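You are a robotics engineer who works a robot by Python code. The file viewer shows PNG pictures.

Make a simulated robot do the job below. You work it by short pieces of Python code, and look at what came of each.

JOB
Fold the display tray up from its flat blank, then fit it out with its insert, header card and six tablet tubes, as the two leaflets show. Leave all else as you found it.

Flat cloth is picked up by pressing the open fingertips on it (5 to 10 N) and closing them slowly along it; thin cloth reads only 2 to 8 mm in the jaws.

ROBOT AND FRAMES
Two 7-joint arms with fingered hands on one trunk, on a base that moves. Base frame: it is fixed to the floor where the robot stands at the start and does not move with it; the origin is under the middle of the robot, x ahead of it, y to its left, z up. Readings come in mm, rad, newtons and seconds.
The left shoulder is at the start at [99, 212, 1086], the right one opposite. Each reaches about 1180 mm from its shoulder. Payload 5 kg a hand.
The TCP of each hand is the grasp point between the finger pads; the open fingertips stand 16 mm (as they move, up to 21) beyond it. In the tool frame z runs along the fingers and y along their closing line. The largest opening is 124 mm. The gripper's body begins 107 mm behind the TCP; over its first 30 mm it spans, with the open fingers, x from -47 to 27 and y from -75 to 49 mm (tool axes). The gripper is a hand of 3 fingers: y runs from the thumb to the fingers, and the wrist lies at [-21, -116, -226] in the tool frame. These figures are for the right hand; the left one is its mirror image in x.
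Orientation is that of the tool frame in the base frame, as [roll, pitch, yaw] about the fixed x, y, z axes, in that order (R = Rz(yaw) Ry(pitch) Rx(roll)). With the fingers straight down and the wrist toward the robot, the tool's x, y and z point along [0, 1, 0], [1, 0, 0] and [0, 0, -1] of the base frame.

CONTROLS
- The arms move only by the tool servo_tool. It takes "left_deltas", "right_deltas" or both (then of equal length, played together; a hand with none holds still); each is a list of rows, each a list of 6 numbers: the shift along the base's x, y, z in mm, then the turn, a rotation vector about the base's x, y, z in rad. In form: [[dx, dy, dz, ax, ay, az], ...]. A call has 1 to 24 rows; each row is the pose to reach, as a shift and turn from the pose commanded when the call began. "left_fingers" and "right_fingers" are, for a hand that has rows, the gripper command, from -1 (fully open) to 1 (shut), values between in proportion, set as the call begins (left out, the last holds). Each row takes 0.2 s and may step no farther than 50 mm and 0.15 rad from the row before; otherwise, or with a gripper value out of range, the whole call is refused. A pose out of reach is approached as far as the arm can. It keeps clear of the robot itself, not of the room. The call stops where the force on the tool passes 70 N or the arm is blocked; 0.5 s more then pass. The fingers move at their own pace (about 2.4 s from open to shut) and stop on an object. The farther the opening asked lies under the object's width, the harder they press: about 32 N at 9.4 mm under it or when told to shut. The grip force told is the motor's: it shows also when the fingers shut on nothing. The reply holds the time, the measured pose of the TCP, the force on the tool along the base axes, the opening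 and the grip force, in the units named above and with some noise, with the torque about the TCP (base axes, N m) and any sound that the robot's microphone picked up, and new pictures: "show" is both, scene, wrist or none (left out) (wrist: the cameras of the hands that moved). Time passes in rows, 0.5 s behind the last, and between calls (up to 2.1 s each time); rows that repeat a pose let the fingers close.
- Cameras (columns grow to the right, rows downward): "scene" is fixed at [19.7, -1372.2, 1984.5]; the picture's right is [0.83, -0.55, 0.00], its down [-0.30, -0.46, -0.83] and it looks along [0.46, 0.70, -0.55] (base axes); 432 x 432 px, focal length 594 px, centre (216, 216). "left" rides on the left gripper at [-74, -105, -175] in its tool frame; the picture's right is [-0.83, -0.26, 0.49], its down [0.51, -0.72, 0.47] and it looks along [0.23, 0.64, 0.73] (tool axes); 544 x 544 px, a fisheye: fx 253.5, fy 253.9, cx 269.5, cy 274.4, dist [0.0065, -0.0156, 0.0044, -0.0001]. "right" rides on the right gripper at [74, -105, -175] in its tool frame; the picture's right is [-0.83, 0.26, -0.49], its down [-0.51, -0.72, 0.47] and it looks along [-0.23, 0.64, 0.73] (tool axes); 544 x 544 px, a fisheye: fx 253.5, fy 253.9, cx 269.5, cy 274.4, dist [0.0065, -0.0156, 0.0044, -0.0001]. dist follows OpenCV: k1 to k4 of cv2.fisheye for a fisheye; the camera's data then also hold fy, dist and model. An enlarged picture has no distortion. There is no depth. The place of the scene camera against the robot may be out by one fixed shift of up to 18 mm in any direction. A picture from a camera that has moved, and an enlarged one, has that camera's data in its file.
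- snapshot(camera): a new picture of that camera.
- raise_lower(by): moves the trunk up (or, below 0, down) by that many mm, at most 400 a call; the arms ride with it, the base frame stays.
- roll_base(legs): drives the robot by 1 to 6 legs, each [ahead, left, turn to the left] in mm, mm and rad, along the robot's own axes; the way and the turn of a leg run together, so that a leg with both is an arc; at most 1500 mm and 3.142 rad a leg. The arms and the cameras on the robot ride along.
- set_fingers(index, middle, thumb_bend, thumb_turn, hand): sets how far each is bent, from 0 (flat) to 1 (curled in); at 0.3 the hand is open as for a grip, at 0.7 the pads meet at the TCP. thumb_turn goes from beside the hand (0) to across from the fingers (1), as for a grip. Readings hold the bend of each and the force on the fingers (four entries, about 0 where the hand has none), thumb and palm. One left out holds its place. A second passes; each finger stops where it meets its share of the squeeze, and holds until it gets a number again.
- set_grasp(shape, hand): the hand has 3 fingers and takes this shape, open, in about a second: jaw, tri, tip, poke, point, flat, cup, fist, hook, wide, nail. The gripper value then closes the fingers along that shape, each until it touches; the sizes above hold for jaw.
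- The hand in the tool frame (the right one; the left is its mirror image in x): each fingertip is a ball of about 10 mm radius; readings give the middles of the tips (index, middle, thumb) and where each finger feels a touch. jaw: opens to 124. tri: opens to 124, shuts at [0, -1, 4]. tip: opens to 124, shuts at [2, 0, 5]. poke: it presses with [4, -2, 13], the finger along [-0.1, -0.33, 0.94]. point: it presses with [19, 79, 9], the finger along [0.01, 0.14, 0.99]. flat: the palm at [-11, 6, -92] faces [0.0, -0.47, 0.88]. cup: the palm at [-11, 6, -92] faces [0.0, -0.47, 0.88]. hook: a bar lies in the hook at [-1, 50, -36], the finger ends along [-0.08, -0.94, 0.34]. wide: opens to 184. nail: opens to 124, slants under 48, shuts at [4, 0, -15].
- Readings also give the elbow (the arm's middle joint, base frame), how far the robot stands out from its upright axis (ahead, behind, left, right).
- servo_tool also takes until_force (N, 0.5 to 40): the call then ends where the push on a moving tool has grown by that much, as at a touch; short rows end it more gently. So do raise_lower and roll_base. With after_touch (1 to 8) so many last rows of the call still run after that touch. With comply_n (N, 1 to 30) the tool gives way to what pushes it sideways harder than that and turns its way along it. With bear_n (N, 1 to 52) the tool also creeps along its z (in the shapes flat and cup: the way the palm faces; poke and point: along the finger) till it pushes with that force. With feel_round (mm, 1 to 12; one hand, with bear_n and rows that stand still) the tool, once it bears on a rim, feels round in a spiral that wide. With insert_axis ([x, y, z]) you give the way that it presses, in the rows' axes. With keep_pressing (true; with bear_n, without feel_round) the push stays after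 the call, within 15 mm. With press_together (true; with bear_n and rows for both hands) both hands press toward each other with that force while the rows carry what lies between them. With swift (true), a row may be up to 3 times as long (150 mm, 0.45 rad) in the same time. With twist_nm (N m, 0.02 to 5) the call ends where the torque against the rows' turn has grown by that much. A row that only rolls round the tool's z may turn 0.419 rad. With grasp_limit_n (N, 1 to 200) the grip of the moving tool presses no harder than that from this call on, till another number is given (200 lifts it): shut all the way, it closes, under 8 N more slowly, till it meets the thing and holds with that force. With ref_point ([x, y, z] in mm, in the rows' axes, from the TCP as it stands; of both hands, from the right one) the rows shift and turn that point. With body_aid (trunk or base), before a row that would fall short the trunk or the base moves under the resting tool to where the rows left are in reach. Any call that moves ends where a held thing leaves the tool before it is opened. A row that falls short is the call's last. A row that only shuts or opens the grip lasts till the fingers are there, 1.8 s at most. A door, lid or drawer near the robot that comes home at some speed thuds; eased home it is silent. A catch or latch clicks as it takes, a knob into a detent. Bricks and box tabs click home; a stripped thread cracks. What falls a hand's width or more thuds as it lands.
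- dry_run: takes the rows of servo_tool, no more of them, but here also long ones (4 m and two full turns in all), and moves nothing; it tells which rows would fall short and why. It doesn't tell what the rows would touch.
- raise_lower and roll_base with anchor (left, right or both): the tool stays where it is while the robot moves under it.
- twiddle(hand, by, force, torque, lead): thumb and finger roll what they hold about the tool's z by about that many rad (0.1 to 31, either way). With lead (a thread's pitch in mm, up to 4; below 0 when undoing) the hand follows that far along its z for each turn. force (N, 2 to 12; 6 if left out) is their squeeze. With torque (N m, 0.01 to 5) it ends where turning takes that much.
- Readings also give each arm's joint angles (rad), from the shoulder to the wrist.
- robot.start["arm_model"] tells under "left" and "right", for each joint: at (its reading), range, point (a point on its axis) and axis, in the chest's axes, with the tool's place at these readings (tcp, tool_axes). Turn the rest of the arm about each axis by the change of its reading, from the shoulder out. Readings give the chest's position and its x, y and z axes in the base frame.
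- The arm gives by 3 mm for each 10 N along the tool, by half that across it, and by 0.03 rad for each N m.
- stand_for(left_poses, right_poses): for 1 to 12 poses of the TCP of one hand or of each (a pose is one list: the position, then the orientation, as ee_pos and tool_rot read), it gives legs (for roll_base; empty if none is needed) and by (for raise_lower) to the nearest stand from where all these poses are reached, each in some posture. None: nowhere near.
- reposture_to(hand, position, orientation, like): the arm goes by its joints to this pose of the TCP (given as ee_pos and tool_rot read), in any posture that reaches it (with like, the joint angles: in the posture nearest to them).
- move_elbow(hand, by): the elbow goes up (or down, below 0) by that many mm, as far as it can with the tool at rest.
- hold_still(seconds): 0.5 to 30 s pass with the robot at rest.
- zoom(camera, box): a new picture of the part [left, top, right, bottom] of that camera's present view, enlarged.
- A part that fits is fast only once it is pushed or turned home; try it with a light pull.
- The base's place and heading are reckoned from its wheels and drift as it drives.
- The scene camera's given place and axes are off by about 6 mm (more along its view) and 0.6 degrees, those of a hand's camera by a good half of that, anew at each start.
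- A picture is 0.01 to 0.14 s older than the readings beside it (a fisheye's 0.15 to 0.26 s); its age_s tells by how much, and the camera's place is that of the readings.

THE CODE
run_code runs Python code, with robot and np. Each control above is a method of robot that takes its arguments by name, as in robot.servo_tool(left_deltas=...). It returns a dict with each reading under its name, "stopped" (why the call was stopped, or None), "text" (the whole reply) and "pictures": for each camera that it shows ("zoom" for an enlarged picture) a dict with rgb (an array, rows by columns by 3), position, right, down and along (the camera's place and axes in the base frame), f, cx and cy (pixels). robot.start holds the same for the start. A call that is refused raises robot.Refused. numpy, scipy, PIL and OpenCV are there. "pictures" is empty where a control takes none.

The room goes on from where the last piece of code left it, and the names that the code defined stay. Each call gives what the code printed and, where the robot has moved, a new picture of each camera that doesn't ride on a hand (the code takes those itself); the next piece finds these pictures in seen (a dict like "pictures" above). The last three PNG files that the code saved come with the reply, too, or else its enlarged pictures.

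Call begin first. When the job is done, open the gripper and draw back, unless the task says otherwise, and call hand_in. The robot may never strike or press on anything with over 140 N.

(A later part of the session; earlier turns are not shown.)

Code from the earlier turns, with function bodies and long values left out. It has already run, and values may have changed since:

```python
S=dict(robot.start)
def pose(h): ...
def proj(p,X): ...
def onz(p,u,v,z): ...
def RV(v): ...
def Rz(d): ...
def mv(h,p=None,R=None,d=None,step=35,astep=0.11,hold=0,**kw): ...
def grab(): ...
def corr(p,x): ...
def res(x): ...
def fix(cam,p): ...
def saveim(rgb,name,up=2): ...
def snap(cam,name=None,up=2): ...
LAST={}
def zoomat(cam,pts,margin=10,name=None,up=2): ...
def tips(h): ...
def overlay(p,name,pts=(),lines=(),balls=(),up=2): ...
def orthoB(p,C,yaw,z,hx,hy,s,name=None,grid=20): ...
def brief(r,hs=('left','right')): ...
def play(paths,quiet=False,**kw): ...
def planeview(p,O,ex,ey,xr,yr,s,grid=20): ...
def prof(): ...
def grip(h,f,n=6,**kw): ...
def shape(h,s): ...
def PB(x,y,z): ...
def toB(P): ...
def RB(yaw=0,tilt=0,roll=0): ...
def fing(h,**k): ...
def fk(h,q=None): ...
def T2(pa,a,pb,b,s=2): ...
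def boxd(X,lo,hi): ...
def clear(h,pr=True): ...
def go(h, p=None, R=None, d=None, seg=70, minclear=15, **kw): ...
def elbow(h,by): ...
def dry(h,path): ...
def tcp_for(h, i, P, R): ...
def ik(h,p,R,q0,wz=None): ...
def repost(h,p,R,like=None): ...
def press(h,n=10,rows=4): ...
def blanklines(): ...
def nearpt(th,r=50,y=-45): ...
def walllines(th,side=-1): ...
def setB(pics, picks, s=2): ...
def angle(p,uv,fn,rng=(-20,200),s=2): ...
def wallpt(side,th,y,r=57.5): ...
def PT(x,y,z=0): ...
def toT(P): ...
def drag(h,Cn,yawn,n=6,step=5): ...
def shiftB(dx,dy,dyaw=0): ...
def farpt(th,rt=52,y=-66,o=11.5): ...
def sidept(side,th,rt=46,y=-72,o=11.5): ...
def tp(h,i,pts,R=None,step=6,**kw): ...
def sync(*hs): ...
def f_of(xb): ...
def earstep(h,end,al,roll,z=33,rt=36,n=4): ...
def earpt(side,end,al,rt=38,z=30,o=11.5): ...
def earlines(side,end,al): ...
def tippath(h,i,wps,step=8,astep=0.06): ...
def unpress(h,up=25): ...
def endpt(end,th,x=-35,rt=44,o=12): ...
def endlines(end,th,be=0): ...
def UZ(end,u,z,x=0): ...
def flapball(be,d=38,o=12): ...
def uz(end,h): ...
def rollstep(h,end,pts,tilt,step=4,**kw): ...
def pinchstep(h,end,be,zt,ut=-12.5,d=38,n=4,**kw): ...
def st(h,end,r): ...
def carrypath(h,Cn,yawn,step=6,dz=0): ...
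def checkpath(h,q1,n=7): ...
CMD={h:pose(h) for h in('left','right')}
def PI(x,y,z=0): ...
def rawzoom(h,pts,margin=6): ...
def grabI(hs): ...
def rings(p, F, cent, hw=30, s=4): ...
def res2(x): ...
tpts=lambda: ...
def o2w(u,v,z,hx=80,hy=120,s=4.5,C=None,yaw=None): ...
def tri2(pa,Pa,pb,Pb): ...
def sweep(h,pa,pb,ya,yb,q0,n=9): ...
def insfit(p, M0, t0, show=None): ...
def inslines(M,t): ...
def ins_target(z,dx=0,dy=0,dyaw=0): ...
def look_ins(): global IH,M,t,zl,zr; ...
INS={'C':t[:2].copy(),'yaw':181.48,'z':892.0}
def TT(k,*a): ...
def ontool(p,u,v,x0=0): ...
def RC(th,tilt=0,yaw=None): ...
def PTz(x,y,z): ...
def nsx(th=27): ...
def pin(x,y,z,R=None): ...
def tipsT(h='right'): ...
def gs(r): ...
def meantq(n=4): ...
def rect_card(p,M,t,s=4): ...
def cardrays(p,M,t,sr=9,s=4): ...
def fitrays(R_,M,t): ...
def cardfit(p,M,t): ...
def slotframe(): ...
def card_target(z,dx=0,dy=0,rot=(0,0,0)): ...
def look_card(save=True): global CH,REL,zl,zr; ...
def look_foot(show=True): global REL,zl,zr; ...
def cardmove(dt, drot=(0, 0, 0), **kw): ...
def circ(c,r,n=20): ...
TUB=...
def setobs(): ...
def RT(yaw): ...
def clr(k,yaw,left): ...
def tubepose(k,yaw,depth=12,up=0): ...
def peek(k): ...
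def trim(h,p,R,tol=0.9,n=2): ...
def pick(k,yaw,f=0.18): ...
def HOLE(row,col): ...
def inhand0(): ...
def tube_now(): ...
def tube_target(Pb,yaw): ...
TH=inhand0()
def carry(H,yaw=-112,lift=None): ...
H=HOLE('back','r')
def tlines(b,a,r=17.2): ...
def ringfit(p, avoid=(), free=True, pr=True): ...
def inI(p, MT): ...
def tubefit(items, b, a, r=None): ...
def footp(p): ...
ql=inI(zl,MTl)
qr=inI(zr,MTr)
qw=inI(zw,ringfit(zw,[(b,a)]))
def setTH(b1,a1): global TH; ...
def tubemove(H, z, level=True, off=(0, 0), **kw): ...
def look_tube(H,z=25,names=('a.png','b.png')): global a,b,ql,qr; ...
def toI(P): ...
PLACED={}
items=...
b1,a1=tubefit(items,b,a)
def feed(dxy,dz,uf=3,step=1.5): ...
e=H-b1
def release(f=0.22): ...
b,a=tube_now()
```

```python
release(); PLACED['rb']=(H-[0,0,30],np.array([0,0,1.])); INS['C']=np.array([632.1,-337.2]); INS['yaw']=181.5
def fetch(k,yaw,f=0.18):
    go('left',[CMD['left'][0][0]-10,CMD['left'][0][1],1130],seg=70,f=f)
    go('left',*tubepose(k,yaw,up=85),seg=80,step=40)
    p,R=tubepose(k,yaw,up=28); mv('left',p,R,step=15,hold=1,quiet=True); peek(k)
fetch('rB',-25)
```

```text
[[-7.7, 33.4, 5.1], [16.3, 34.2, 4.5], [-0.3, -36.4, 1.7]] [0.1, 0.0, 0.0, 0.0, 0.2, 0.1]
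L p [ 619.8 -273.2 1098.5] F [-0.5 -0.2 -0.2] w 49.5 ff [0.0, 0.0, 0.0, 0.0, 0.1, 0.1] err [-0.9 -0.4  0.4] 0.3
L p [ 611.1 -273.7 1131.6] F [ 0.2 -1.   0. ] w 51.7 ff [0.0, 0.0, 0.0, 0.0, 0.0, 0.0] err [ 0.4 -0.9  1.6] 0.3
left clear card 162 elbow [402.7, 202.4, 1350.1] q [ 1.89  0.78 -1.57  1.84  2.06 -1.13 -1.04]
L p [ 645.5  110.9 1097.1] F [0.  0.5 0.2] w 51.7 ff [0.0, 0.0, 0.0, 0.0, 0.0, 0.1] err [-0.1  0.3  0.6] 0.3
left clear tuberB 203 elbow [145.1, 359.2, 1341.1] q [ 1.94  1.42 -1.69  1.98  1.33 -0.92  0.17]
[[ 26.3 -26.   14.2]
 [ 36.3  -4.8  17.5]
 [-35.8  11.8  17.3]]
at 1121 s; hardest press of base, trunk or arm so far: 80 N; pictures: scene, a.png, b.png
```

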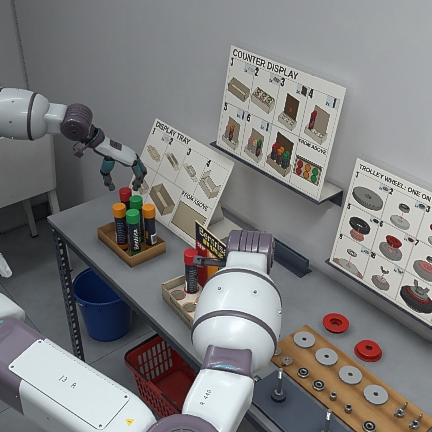

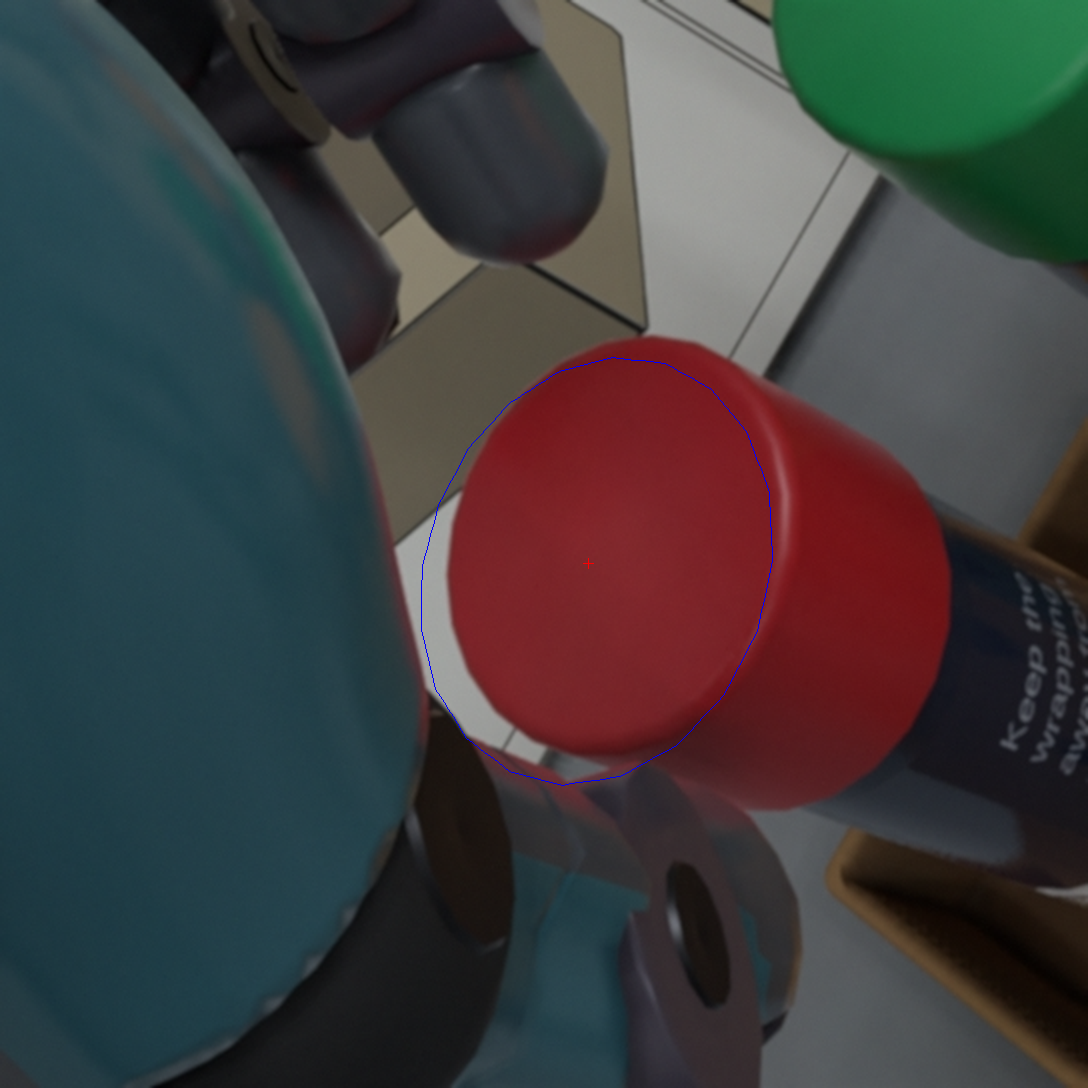

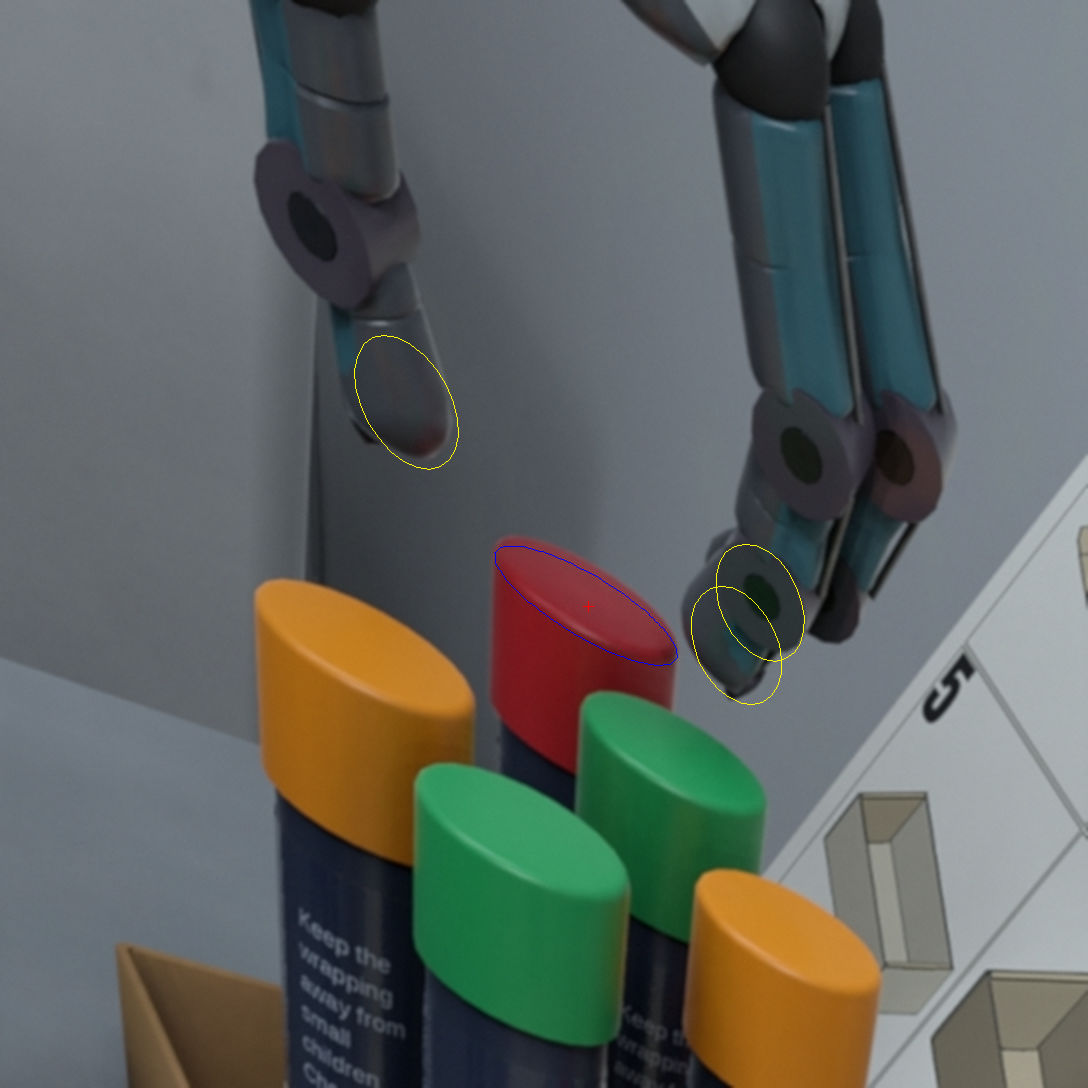

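```python
def peek(k):
    global PK
    X=TUB[k]; t_=tips('left'); z=zoomat('left',np.vstack([t_,X+[30,0,0],X-[30,0,0],X+[0,30,0],X-[0,30,0]]),15); PK=z
    overlay(z,'a.png',lines=circ(X,19.7),pts=[X]); z=zoomat('right',np.vstack([t_,X-[0,0,40]]),12); overlay(z,'b.png',lines=circ(X,19.7),pts=[X],balls=t_)
def recap(k,du,dv):
    uv=proj(PK,TUB[k])[0]+np.array([du,dv])/2; X=onz(PK,uv[0],uv[1],1020); print('shift',(X-TUB[k]).round(1)); TUB[k]=X
peek('rB'); recap('rB',27,-24)
def fetch2(k,yaw,H,pyaw=-112,z=22):
    global TH
    r=pick(k,yaw); r=mv('left',d=[0,0,15],step=4,hold=1); print(S['left_fingertips'],S['left_finger forces'])
    if S['left_finger forces'][4]<5: raise RuntimeError('no grip')
    TH=inhand0(); del TUB[k]; setobs()
    p,R=carry(H,pyaw); r=mv('left',p+[0,0,z-35],R,step=12,until_force=3,hold=2); clear('left')
    look_tube(H,z=125)
H=HOLE('front','r')
fetch2('rB',-25,H)
```

```text
shift [-0.9 -3.4  0. ]
trim [-0.5  0.4 -0.4]
L p [ 645.1  108.1 1010.6] F [ 0.7 -0.7  0.2] w 51.7 ff [0.0, 0.0, 0.0, 0.1, 0.0, 0.0] err [-0.2  0.5  0.5] 0.3
[[ 26.7 -23.4 -15.6]
 [ 36.7  -2.2 -12.4]
 [-35.4  14.4 -12.4]] [0.0, 0.0, 0.0, 0.1, 0.0, 0.0]
trim [-0.1 -0.7 -0.7]
L p [ 644.8  106.6 1011. ] F [ 0.4  0.3 -0.3] w 31.9 ff [4.5, 4.1, 0.0, 0.1, 8.6, 0.1] err [-0.1 -0.2  0.1] 0.3
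  > left_mean force: [-0.11, -0.06, 0.02]
  > left_touch: [[-5.1, 17.1, 4.8], [13.1, 16.6, 4.5], [-0.1, -20.2, 2.3]]
  > right_mean force: [-0.06, 0.07, 0.02]
[[-8.5, 23.5, 4.9], [15.1, 23.6, 4.2], [1.1, -28.1, 2.8]] [4.5, 4.1, 0.0, 0.1, 8.6, 0.1]
L p [ 644.7  105.6 1026.2] F [-0.4  0.3 -1.1] w 29.7 ff [6.7, 5.1, 0.0, 0.0, 12.1, 0.1] err [-0.2 -1.2  0.3] 0.4
  > left_touch: [[-4.4, 17.3, 6.3], [13.6, 16.7, 5.4], [0.2, -19.4, 2.8]]
[[-8.5, 23.5, 4.9], [16.5, 23.6, 5.4], [-0.6, -28.2, 3.5]] [6.7, 5.1, 0.0, 0.0, 12.1, 0.1]
L p [ 645.6  107.2 1192.2] F [-0.4  0.4 -1. ] w 29.1 ff [6.9, 5.5, 0.0, 0.0, 12.8, 0.0] err [0.7 0.4 0.2] 0.2
  > left_touch: [[-5.4, 17.8, 5.8], [12.7, 16.8, 4.9], [1.1, -20.0, 2.7]]
left clear tubeoA 302 elbow [153.1, 354.4, 1356.5] q [ 2.    1.4  -1.57  1.97  1.44 -1.09  0.13]
L p [ 580.6 -276.  1193.7] F [-0.1  0.6 -1.5] w 30.7 ff [8.0, 6.7, 0.0, 0.0, 13.2, 0.1] err [ 0.9 -1.   1.2] 0.5
  > left_touch: [[-4.7, 17.2, 5.1], [12.9, 17.8, 3.4], [0.8, -20.5, 2.7]]
left clear card 228 elbow [389.1, 213.4, 1375.2] q [ 1.96  0.81 -1.52  1.92  2.1  -1.15 -0.95]
L p [ 604.4 -275.1 1064.2] F [-0.4 -0.5 -0.6] w 30.5 ff [7.4, 6.1, 0.0, 0.0, 12.8, 0.1] err [-0.3 -0.1  1.7] 0.6
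  > left_mean force: [0.36, -0.39, -1.58]
  > left_touch: [[-5.9, 16.9, 5.6], [13.5, 17.9, 3.4], [-0.2, -19.4, 2.9]]
  > right_mean force: [-0.27, -0.4, -0.08]
left clear card 101 elbow [399.3, 204.2, 1313.2] q [ 1.8   0.79 -1.6   1.86  1.99 -1.04 -1.07]
n [75, 0, 0, 543, 373, 113] t [ 632.4 -333.4  891.7] rpy [  -0.03   -0.   -178.36]
n [0, 1061, 237, 533, 1187, 60] t [ 631.6 -337.1  892.6] rpy [   0.02    0.02 -178.51]
at 1145 s; hardest press of base, trunk or arm so far: 80 N; pictures: scene, a.png, b.png
```

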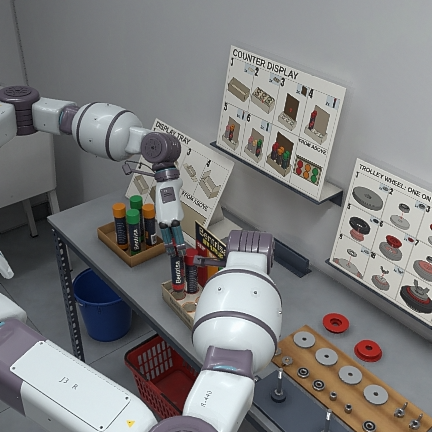

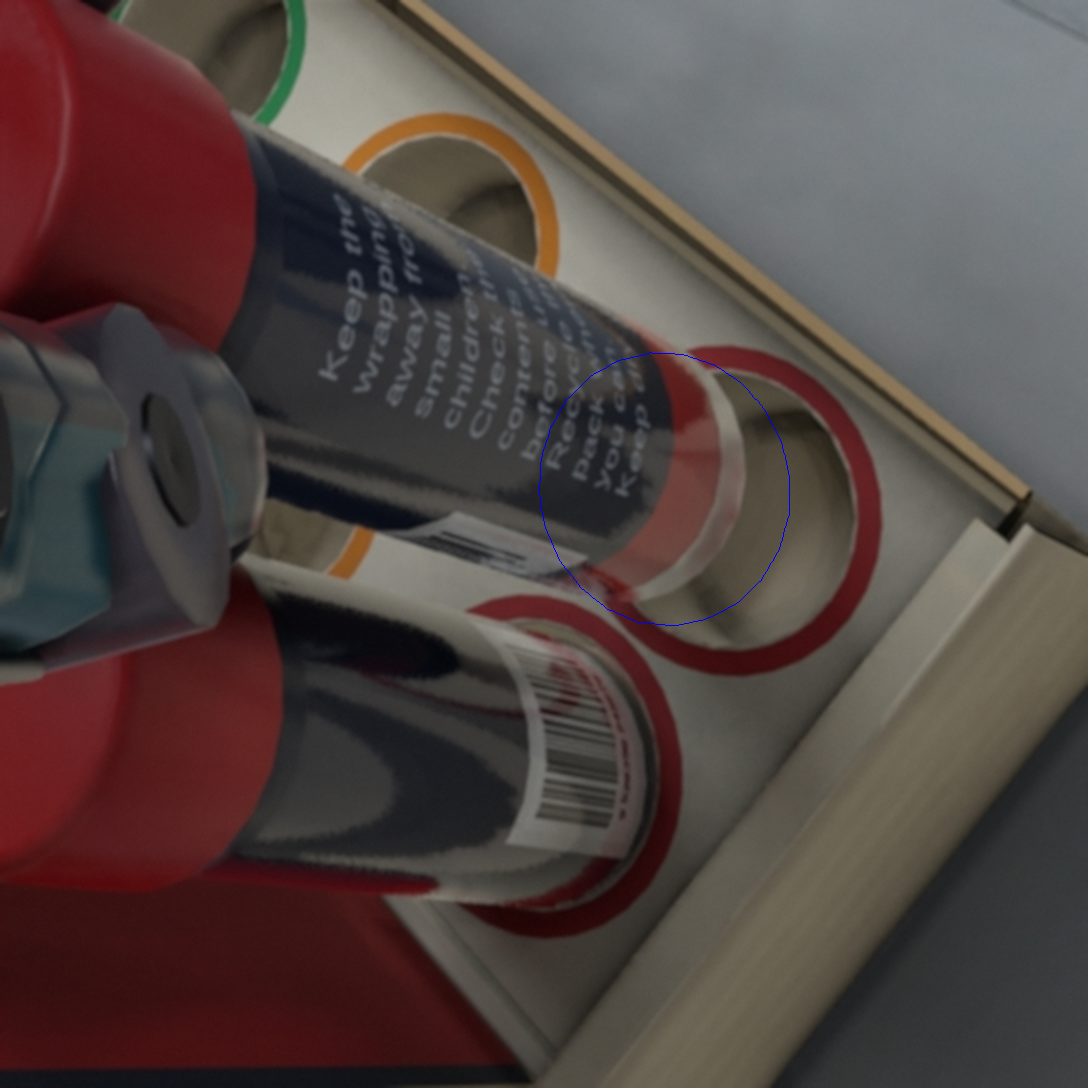

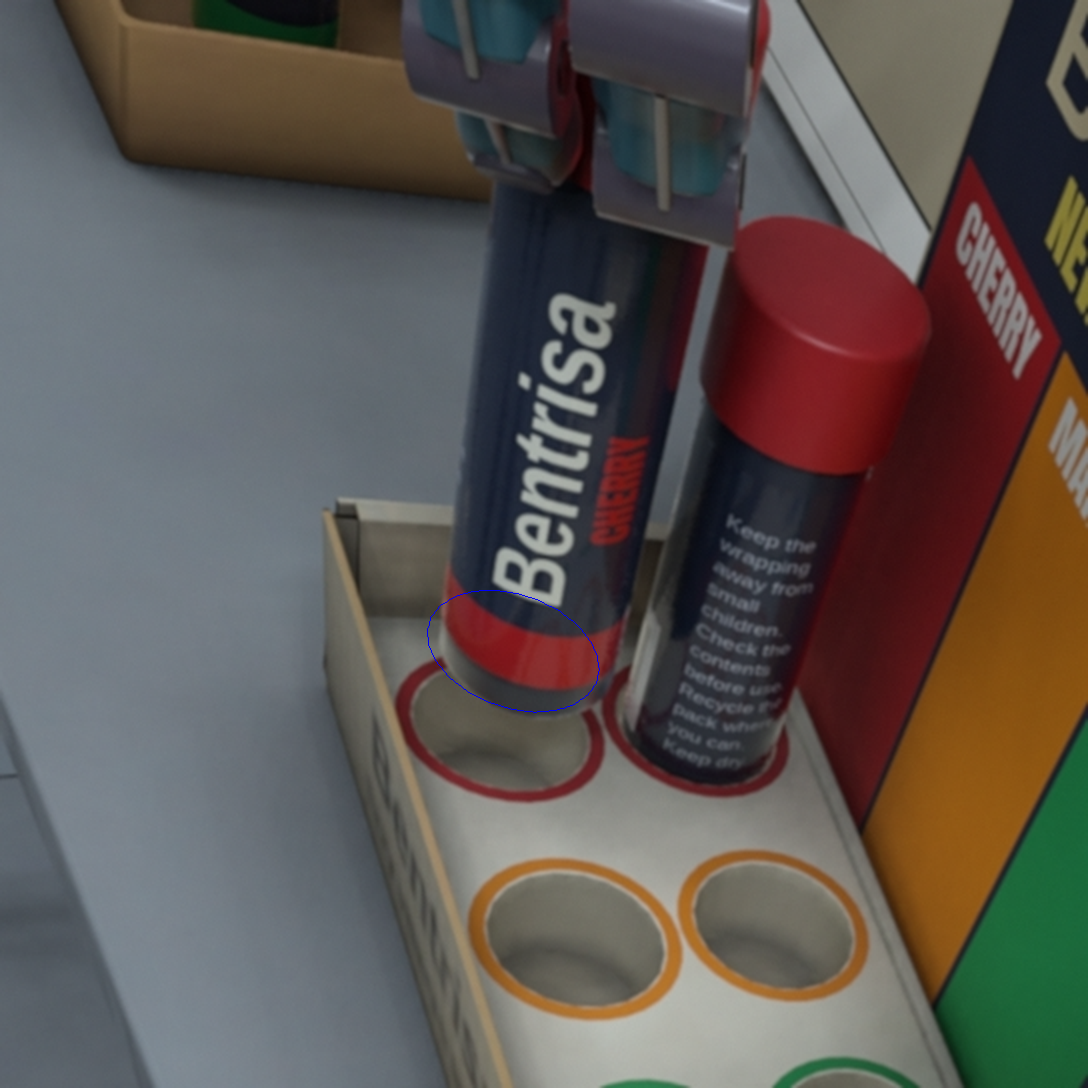

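```python
items=[(ql,'foot',[(712,368),(735,410),(746,460),(741,510),(718,560),(680,590),(640,602)]),(ql,'side',[(250,120),(450,222),(630,322),(270,505),(440,549)]),(ql,'cap',[(236,120),(252,170),(256,230),(244,295),(220,348)]),
 (qr,'foot',[(439,645),(452,672),(480,697),(520,712),(560,714),(595,701)]),(qr,'side',[(495,200),(470,410),(445,590),(706,260),(665,450),(630,610)])]
b1,a1=tubefit(items,b,a,r=17.5); print(b1-H,a1.round(3)); setTH(b1,a1)
r=tubemove(H,12,step=5,hold=1); r=tubemove(H,4,step=3,hold=3,until_force=2,ff=0.6)
look_tube(H)
```

```text
r 17.0 res [ 0.4 -0.1 -0.2 -0.2  0.2  0.1 -0.   0.2  0.4 -0.2  0.3 -0.4  0.3  0.2  0.1  0.1 -0.1  0.1  0.1  0.3 -0.1 -0.4 -0.6 -0.5 -0.6 -0.1  0.2  0.3  0.4]
[ 1.14 -3.5  27.67] [-0.01  0.01  1.  ]
L p [ 604.9 -275.3 1050.1] F [-0.6 -0.4 -0.5] w 30.5 ff [7.3, 6.2, 0.1, 0.1, 12.8, 0.0] err [-0.1 -1.6  1.4] 0.3
  > left_touch: [[-5.8, 17.2, 5.3], [13.4, 17.9, 3.9], [-0.3, -19.2, 2.1]]
foot [ 0.5 -1.2 13.4] lean [-0. -0.]
L p [ 605.9 -273.3 1040.5] F [ 0.6 -1.  -1.7] w 30.5 ff [7.3, 6.2, 0.0, 0.0, 12.9, 0.0] err [ 0.9 -0.5  0.7] 0.3
  > left_mean force: [0.13, -0.14, -1.39]
  > left_touch: [[-5.7, 16.7, 4.8], [13.3, 17.6, 3.8], [-0.3, -18.8, 3.4]]
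  > right_mean force: [-0.64, 0.03, 0.23]
foot [1.5 0.8 3.8] lean [-0. -0.]
n [36, 0, 0, 409, 349, 116] t [ 634. -333.  891.] rpy [  -0.01    0.   -178.37]
n [0, 1103, 372, 385, 1243, 324] t [ 631.7 -337.7  892.5] rpy [   0.04    0.07 -178.52]
at 1148 s; hardest press of base, trunk or arm so far: 80 N; pictures: scene, a.png, b.png
```

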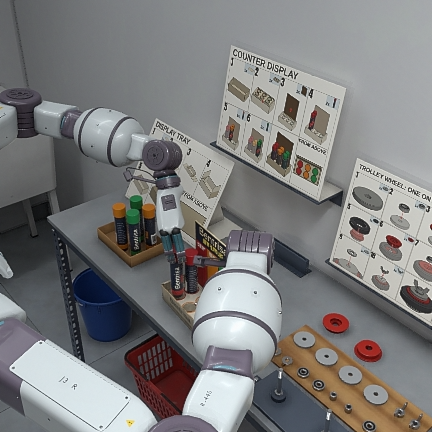

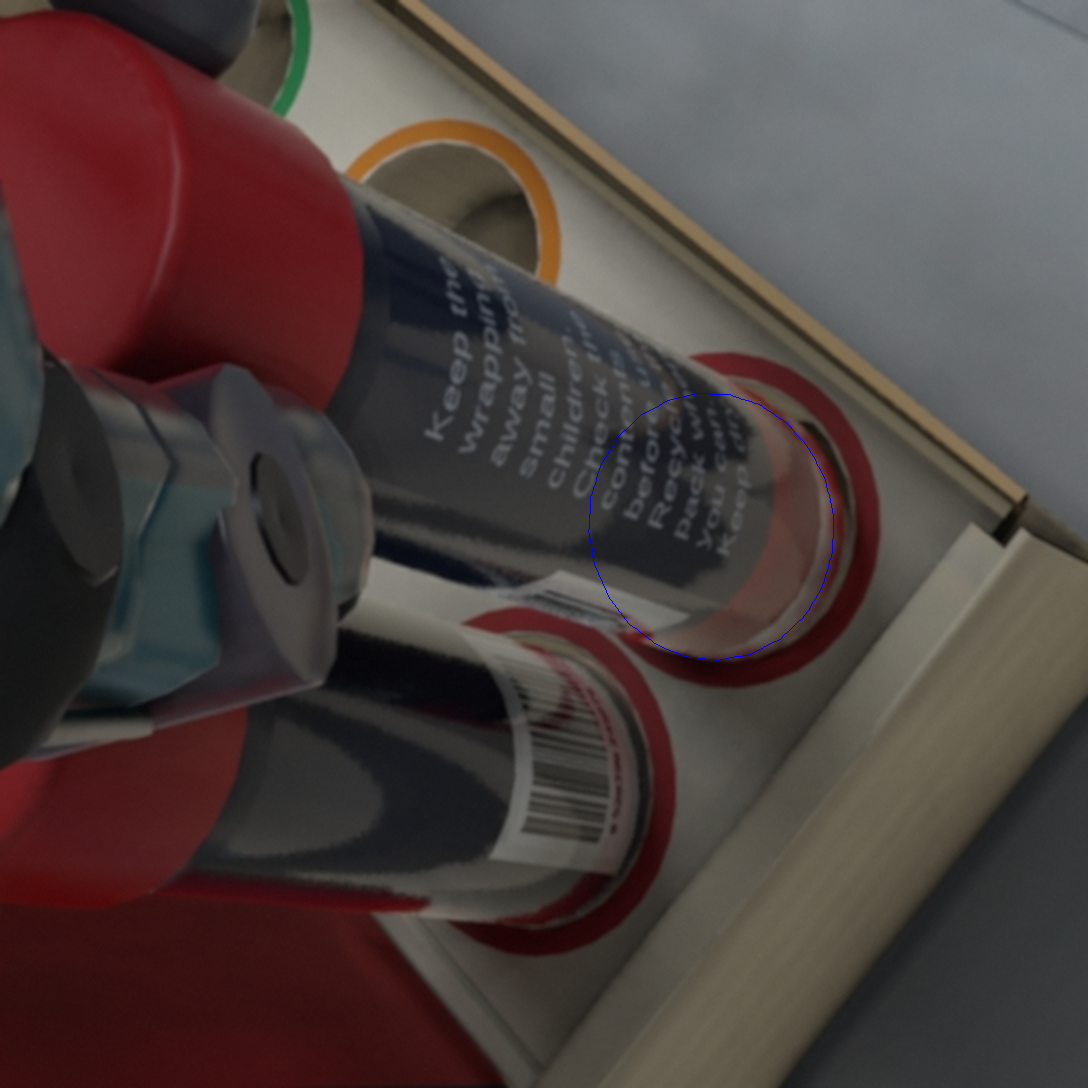

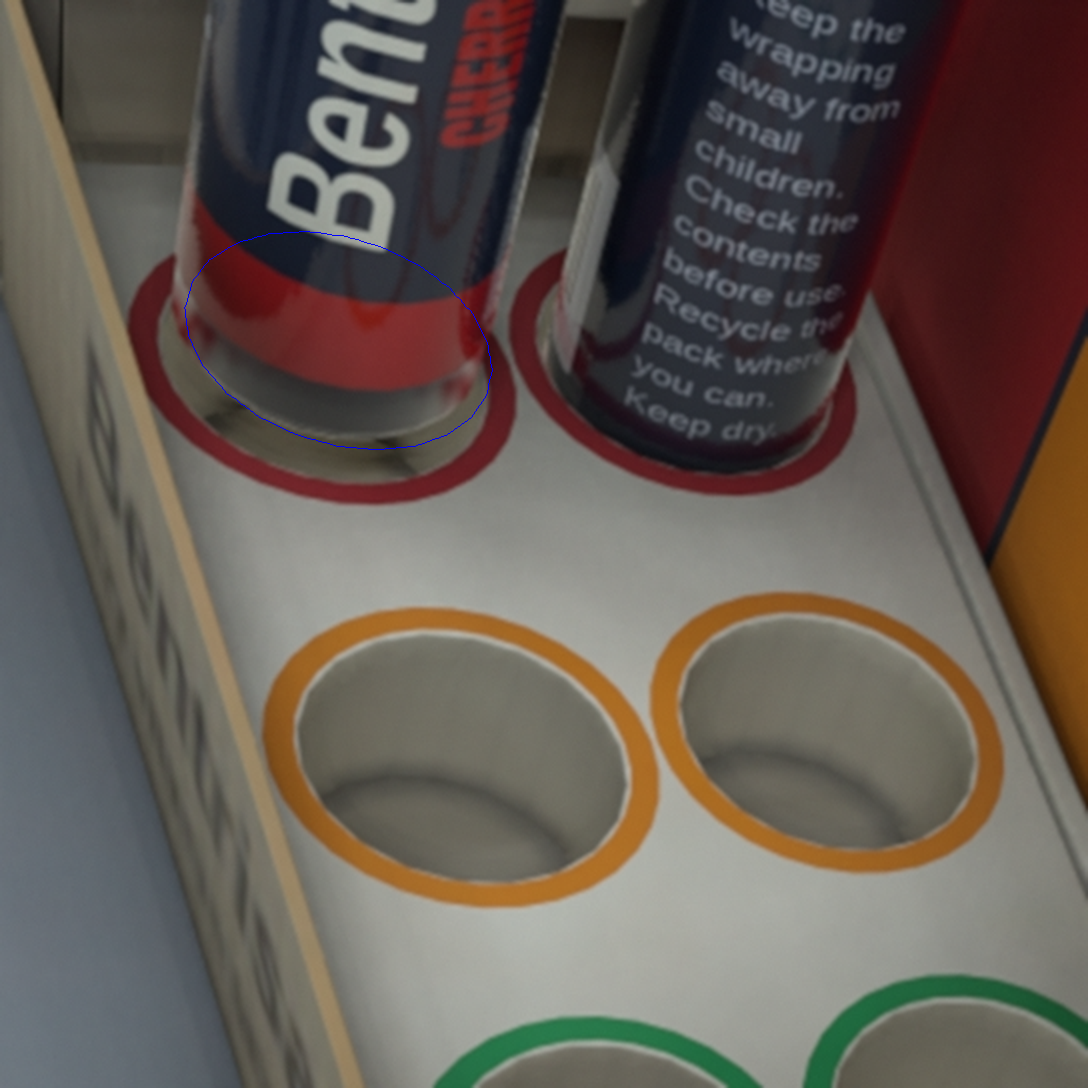

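```python
items=[(ql,'foot',[(790,420),(822,468),(841,520),(835,575),(808,620),(765,652),(720,662)]),(ql,'side',[(345,178),(545,283),(700,362),(380,560),(500,590)]),(ql,'cap',[(340,180),(358,225),(362,290),(350,355),(327,408)]),
 (qr,'foot',[(175,315),(195,360),(240,402),(300,430),(365,438),(430,428),(472,398)]),(qr,'side',[(208,20),(185,190),(174,290),(562,20),(525,190),(495,320)])]
b1,a1=tubefit(items,b,a,r=17.5); print(b1-H,a1.round(3)); setTH(b1,a1)
def insert(b1):
    e=H-b1; r=feed(e[:2]*0.9,(b1[2]-H[2])+7)
    if not r['stopped']:
        b,a=tube_now(); r=feed(np.clip((H-b)[:2]*0.4,-1,1),b[2]-H[2]+35,uf=4,step=2.5)
    look_tube(H)
insert(b1)
```

```text
r 17.0 res [-0.4 -1.  -0.2  0.  -0.   0.2  0.3 -0.2 -0.   0.4  0.1 -0.7 -0.1  0.1 -0.  -0.   0.1  0.1  0.1  0.2  0.2 -0.3 -0.1  0.1  0.1  0.3  0.1 -0.   0.1  0. ]
[0.49 1.68 4.82] [-0.01 -0.    1.  ]
L p [ 605.4 -274.9 1029. ] F [-0.2  0.1 -0.2] w 30.5 ff [7.4, 6.2, 0.0, 0.0, 12.8, 0.0] err [ 0.8 -0.6  1. ] 0.3
  > left_touch: [[-6.2, 16.3, 5.6], [12.7, 17.8, 3.8], [0.1, -19.4, 3.5]]
foot [-0.   0.1 -6.7] lean [-0.01 -0.  ] [7.4, 6.2, 0.0, 0.0, 12.8, 0.0]
L p [ 604.2 -275.4 1009.1] F [ 0.7  1.2 -0.5] w 31.1 ff [7.3, 6.5, 0.0, 0.0, 13.1, 0.0] err [-0.4 -1.1  9.4] 0.3
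STOPPED stopped in row 13 (left hand): the force on the tool changed by as much as was asked; the commanded pose now lies on the row's line, as far along as the tool got
  > left_touch: [[-6.1, 17.3, 5.5], [12.6, 18.4, 3.4], [0.3, -19.8, 3.6]]
  > stopped in row 13 (left hand): the force on the tool changed by as much as was asked; the commanded pose now lies on the row's line, as far along as the tool got
foot [ -1.1  -0.6 -26.6] lean [-0.01 -0.  ] [7.3, 6.5, 0.0, 0.0, 13.1, 0.0]
n [13, 0, 0, 27, 293, 0] t [ 631.8 -333.6  893. ] rpy [   0.01   -0.01 -178.76]
n [4, 1097, 372, 0, 1107, 335] t [ 632.  -337.7  893.2] rpy [  -0.02    0.08 -178.6 ]
at 1153 s; hardest press of base, trunk or arm so far: 80 N; pictures: scene, a.png, b.png
```

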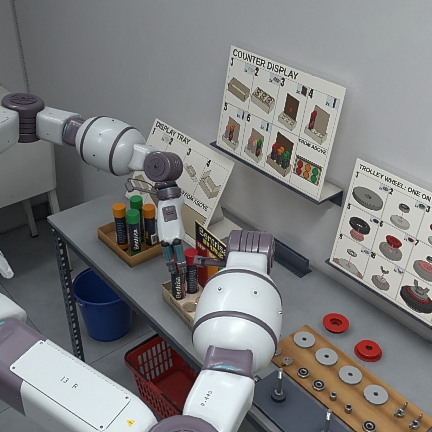

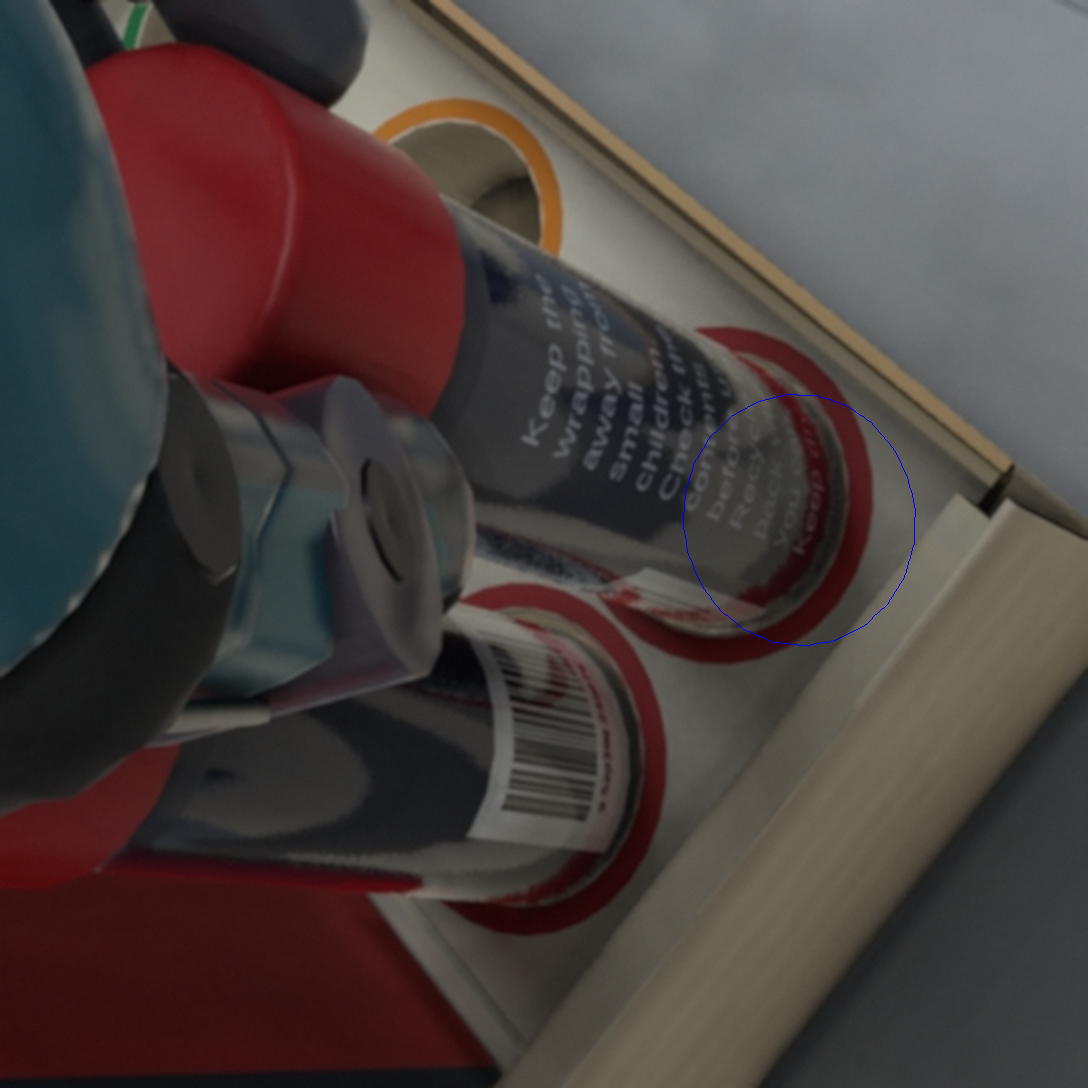

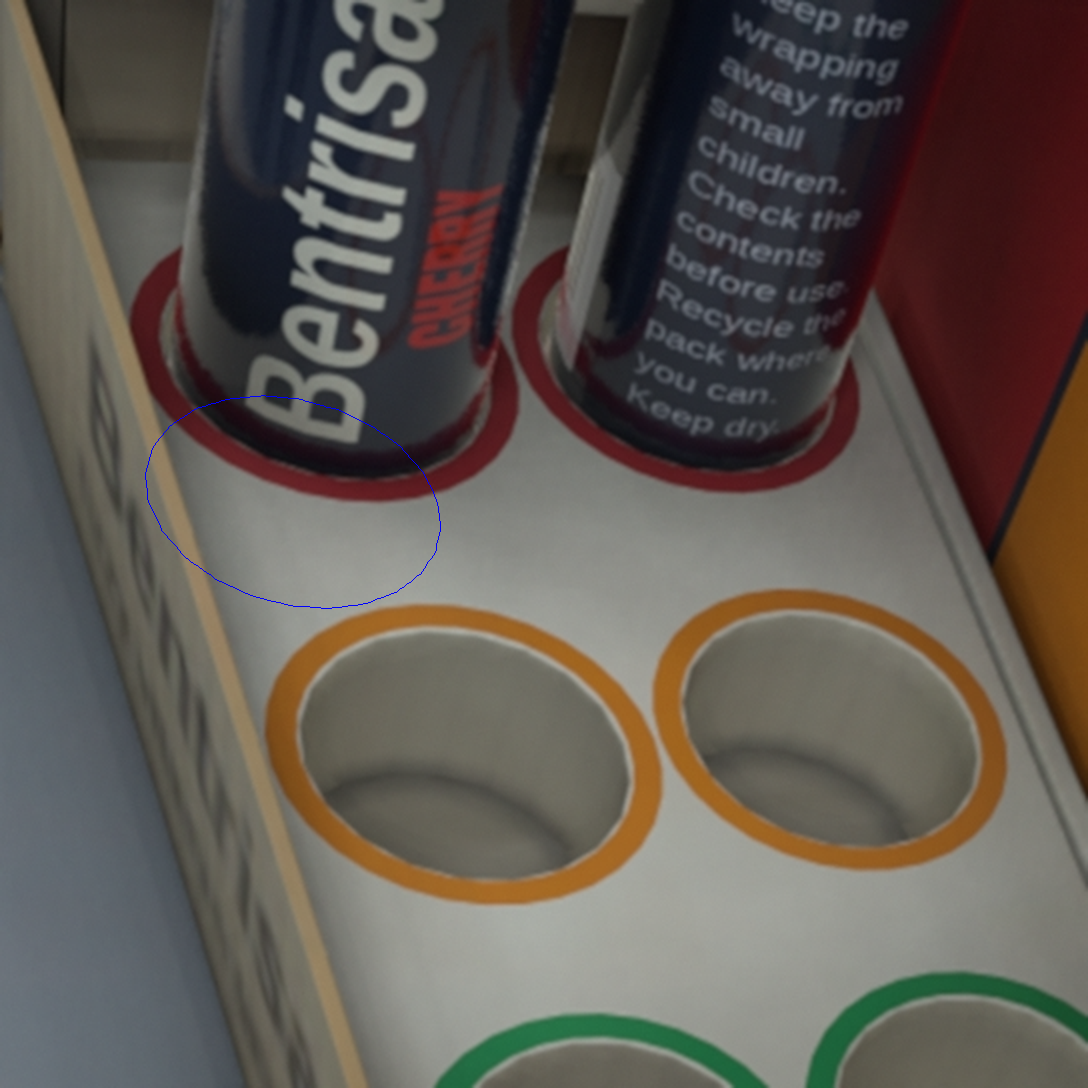

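```python
release(); PLACED['rf']=(H-[0,0,30],np.array([0,0,1.]))
fetch('oA',-133)
```

```text
[[-7.3, 33.9, 5.0], [15.0, 33.6, 5.1], [-0.8, -35.3, 4.4]] [0.1, 0.1, 0.0, 0.0, 0.0, 0.0]
L p [ 579.7 -275.4 1099.4] F [ 0.6 -0.7 -1.2] w 47.6 ff [0.0, 0.0, 0.0, 0.0, 0.1, 0.0] err [ 0.9 -0.1  0.2] 0.0
L p [ 569.1 -275.7 1129.5] F [ 0.2 -0.1 -1.3] w 49.7 ff [0.0, 0.0, 0.0, 0.0, 0.2, 0.1] err [ 0.3 -0.4 -0.5] 0.0
left clear card 171 elbow [387.7, 217.2, 1349.5] q [ 1.89  0.82 -1.56  1.96  2.02 -1.1  -0.96]
L p [ 590.4   42.6 1096.8] F [ 0.6  0.5 -0.5] w 49.7 ff [0.0, 0.0, 0.1, 0.1, 0.0, 0.0] err [ 1.8 -0.   0.3] 0.3
left clear tubegB 199 elbow [256.1, 314.3, 1322.7] q [ 1.78  1.17 -1.51  1.66  2.21 -1.62 -1.85]
at 1167 s; hardest press of base, trunk or arm so far: 80 N; pictures: scene, a.png, b.png
```

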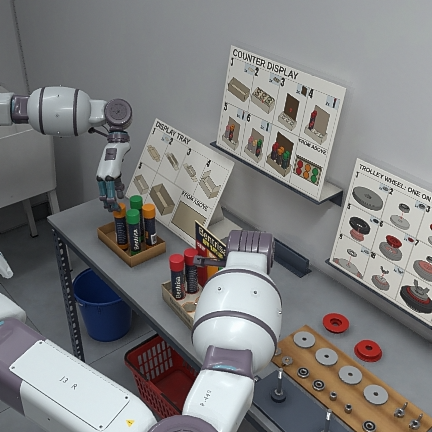

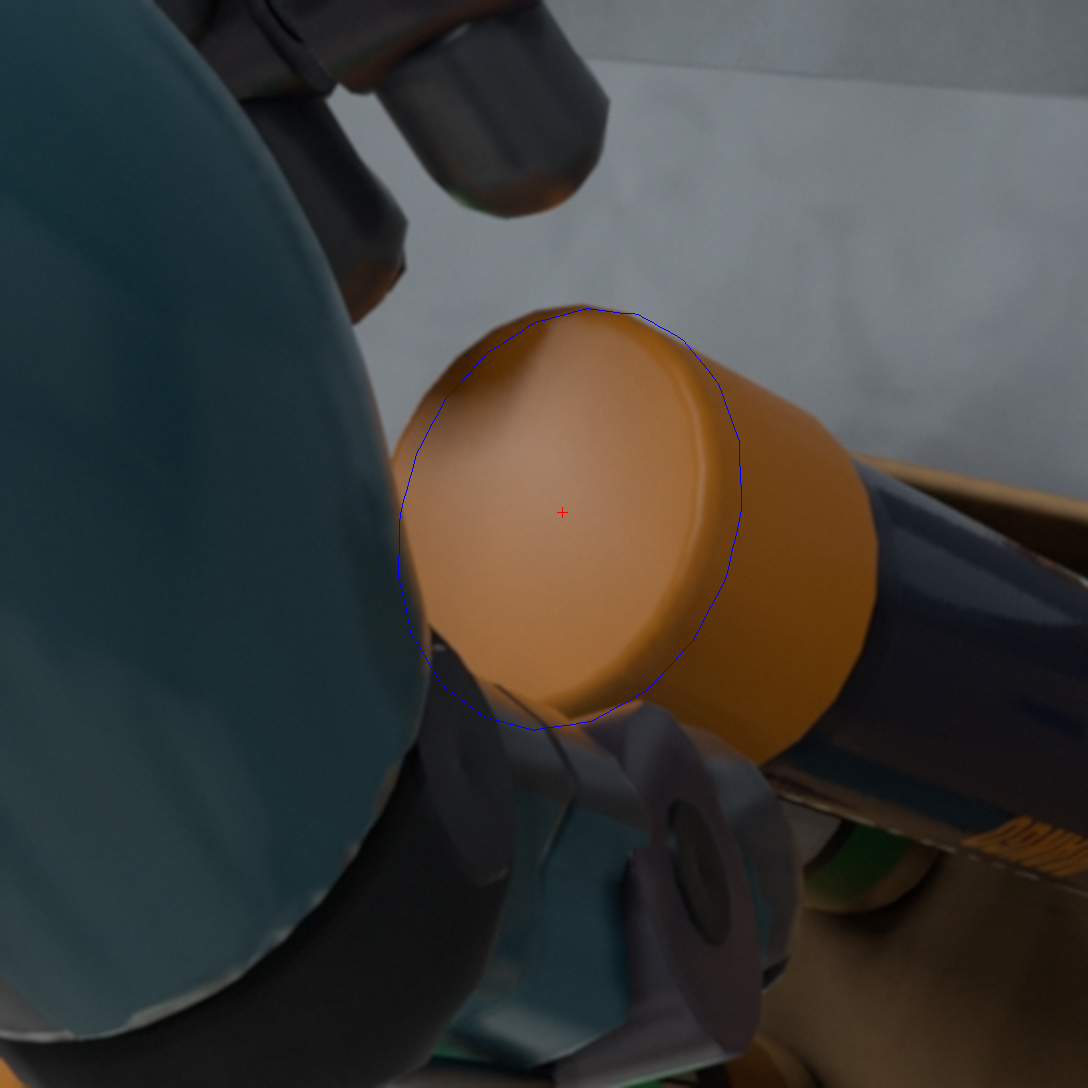

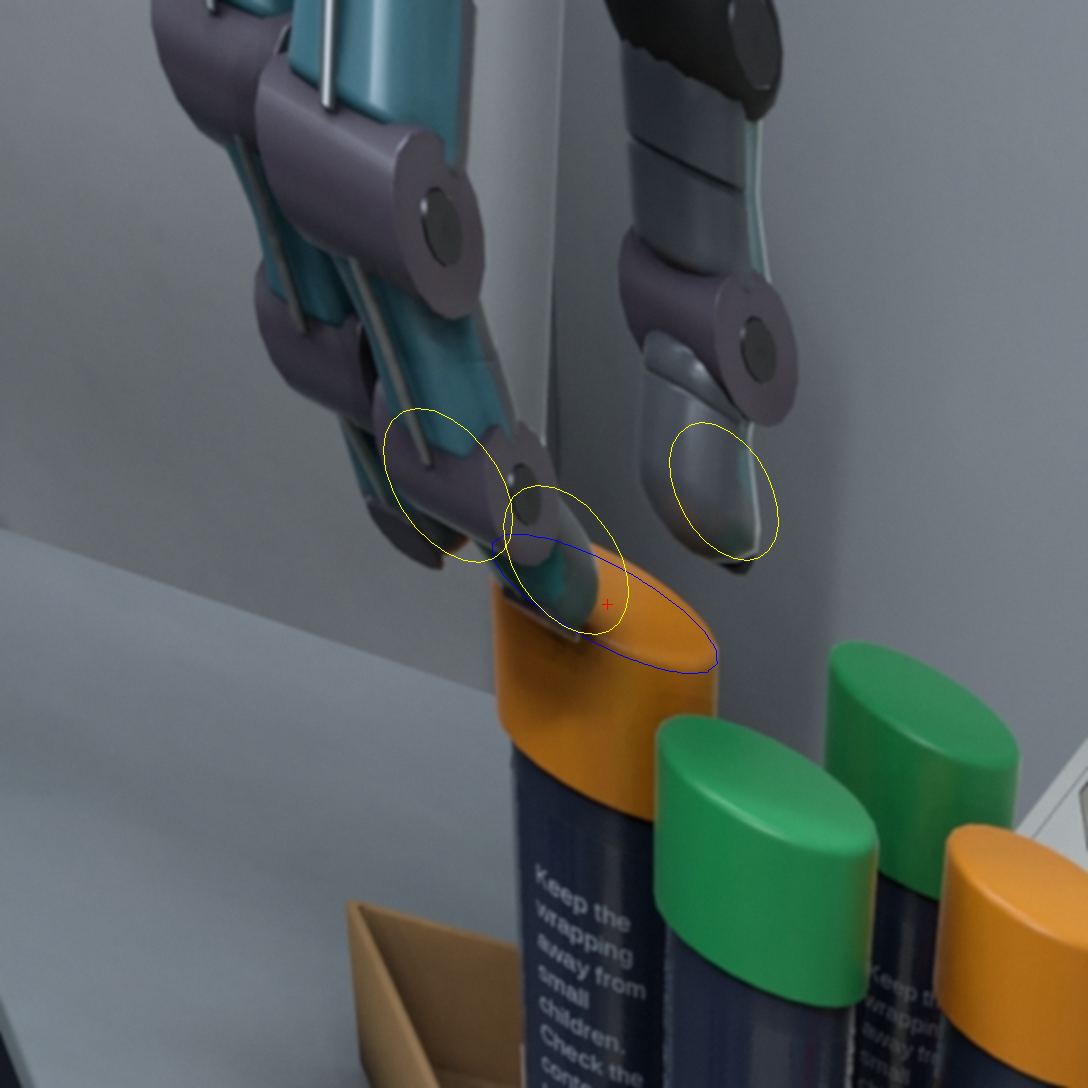

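```python
def fetch3(k,yaw,H,pyaw=-112,z=20):
    global TH,IHP
    r=pick(k,yaw); r=mv('left',d=[0,0,15],step=4,hold=1,quiet=True); print(S['left_fingertips'],S['left_finger forces'])
    if S['left_finger forces'][4]<5: raise RuntimeError('no grip')
    TH=inhand0(); del TUB[k]; setobs()
    mv('left',[*CMD['left'][0][:2],1075],step=12,quiet=True)
    go('left',[*CMD['left'][0][:2],1192],seg=60)
    p,R=tube_target(H+[0,0,152],pyaw)
    go('left',[p[0]-25,-175,p[2]],R,seg=70,step=30); mv('left',hold=2,quiet=True)
    go('left',p+[-25,0,0],R,seg=70,step=30)
    p,R=tube_target(H+[0,0,152],pyaw); mv('left',p,R,step=15,hold=2,quiet=True)
    b,a=tube_now(); zh=zoomat('left',np.array([b+a*135,b-a*10]),22,'c.png'); IHP=(zh,LAST['left'])
    p,R=tube_target(H+[0,0,z],pyaw); r=mv('left',p,R,step=12,until_force=3,hold=2); clear('left')
    look_tube(H,z=60)
recap('oA',-13,-5); H=HOLE('back','o')
fetch3('oA',-133,H)
```

```text
shift [ 0.  -1.7  0. ]
trim [ 0.4  1.  -1.4]
L p [ 587.7   40.9 1010.9] F [-0.4 -0.8 -0.4] w 49.7 ff [0.0, 0.1, 0.0, 0.1, 0.0, 0.1] err [ 0.   0.2 -0.6] 0.4
[[-32.1 -16.3 -14.4]
 [-15.7 -32.2 -12.2]
 [ 22.7  30.7 -12.4]] [0.0, 0.1, 0.0, 0.1, 0.0, 0.1]
trim [-1.  -0.1 -0.6]
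L p [ 587.7   40.9 1011. ] F [ 0.3 -0.3  0.1] w 30.4 ff [5.4, 3.7, 0.0, 0.0, 9.4, 0.0] err [ 0.   0.2 -0.5] 0.4
  > left_mean force: [0.0, -0.34, 0.05]
  > left_touch: [[-6.2, 16.4, 5.1], [12.0, 17.8, 5.5], [1.6, -19.7, 3.9]]
  > right_mean force: [0.05, -0.01, -0.05]
[[-9.0, 22.7, 5.2], [16.2, 24.7, 4.5], [-0.8, -26.7, 3.4]] [5.4, 3.7, 0.0, 0.0, 9.4, 0.0]
[[-8.8, 21.5, 4.6], [16.2, 24.7, 4.5], [0.1, -27.9, 3.0]] [7.2, 5.0, 0.0, 0.0, 12.6, 0.1]
L p [ 588.2   40.4 1191.3] F [ 0.7  0.2 -0.8] w 30.4 ff [7.8, 5.4, 0.0, 0.1, 12.7, 0.1] err [ 0.5 -0.3 -0.7] 0.3
  > left_touch: [[-6.7, 15.9, 5.1], [12.6, 18.3, 5.0], [0.9, -19.9, 3.8]]
left clear shelf 227 elbow [260.0, 313.7, 1350.7] q [ 1.9   1.16 -1.46  1.66  2.27 -1.73 -1.75]
L p [ 627.4 -175.9 1192.2] F [ 0.8  0.3 -1.7] w 30.5 ff [7.8, 5.8, 0.0, 0.0, 13.4, 0.0] err [ 1.1 -0.9 -0.3] 0.4
  > left_touch: [[-5.7, 16.4, 4.8], [12.5, 17.9, 4.2], [0.7, -19.3, 3.3]]
left clear shelf 202 elbow [352.4, 247.5, 1364.7] q [ 1.93  0.92 -1.5   1.78  2.17 -1.29 -1.18]
L p [ 626.4 -333.  1192.7] F [ 0.2  0.  -0.4] w 29.9 ff [7.4, 6.5, 0.0, 0.1, 13.0, 0.1] err [0.1 0.8 0.2] 0.6
  > left_touch: [[-5.3, 15.1, 4.7], [13.0, 18.6, 4.4], [2.8, -20.6, 4.4]]
left clear shelf 201 elbow [434.8, 151.7, 1377.6] q [ 1.96  0.66 -1.54  1.76  2.1  -1.15 -0.97]
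L p [ 651.9 -333.4 1060.7] F [-1.  -0.2 -0.4] w 29.9 ff [7.4, 6.6, 0.0, 0.2, 12.9, 0.0] err [0.6 0.4 0.2] 0.6
  > left_mean force: [-0.07, 0.12, -1.43]
  > left_touch: [[-4.7, 15.6, 5.7], [13.5, 18.4, 3.7], [2.8, -19.8, 4.0]]
  > right_mean force: [0.05, 0.09, -0.2]
left clear card 80 elbow [441.1, 143.0, 1315.8] q [ 1.8   0.63 -1.61  1.69  2.01 -1.04 -1.09]
n [0, 0, 278, 0, 0, 992] t [ 632.  -332.   891.9] rpy [   0.01   -0.   -178.51]
n [0, 736, 1058, 4, 1044, 1067] t [ 631.5 -337.6  892.9] rpy [   0.      0.06 -178.58]
at 1195 s; hardest press of base, trunk or arm so far: 80 N; pictures: scene, c.png, a.png, b.png
```

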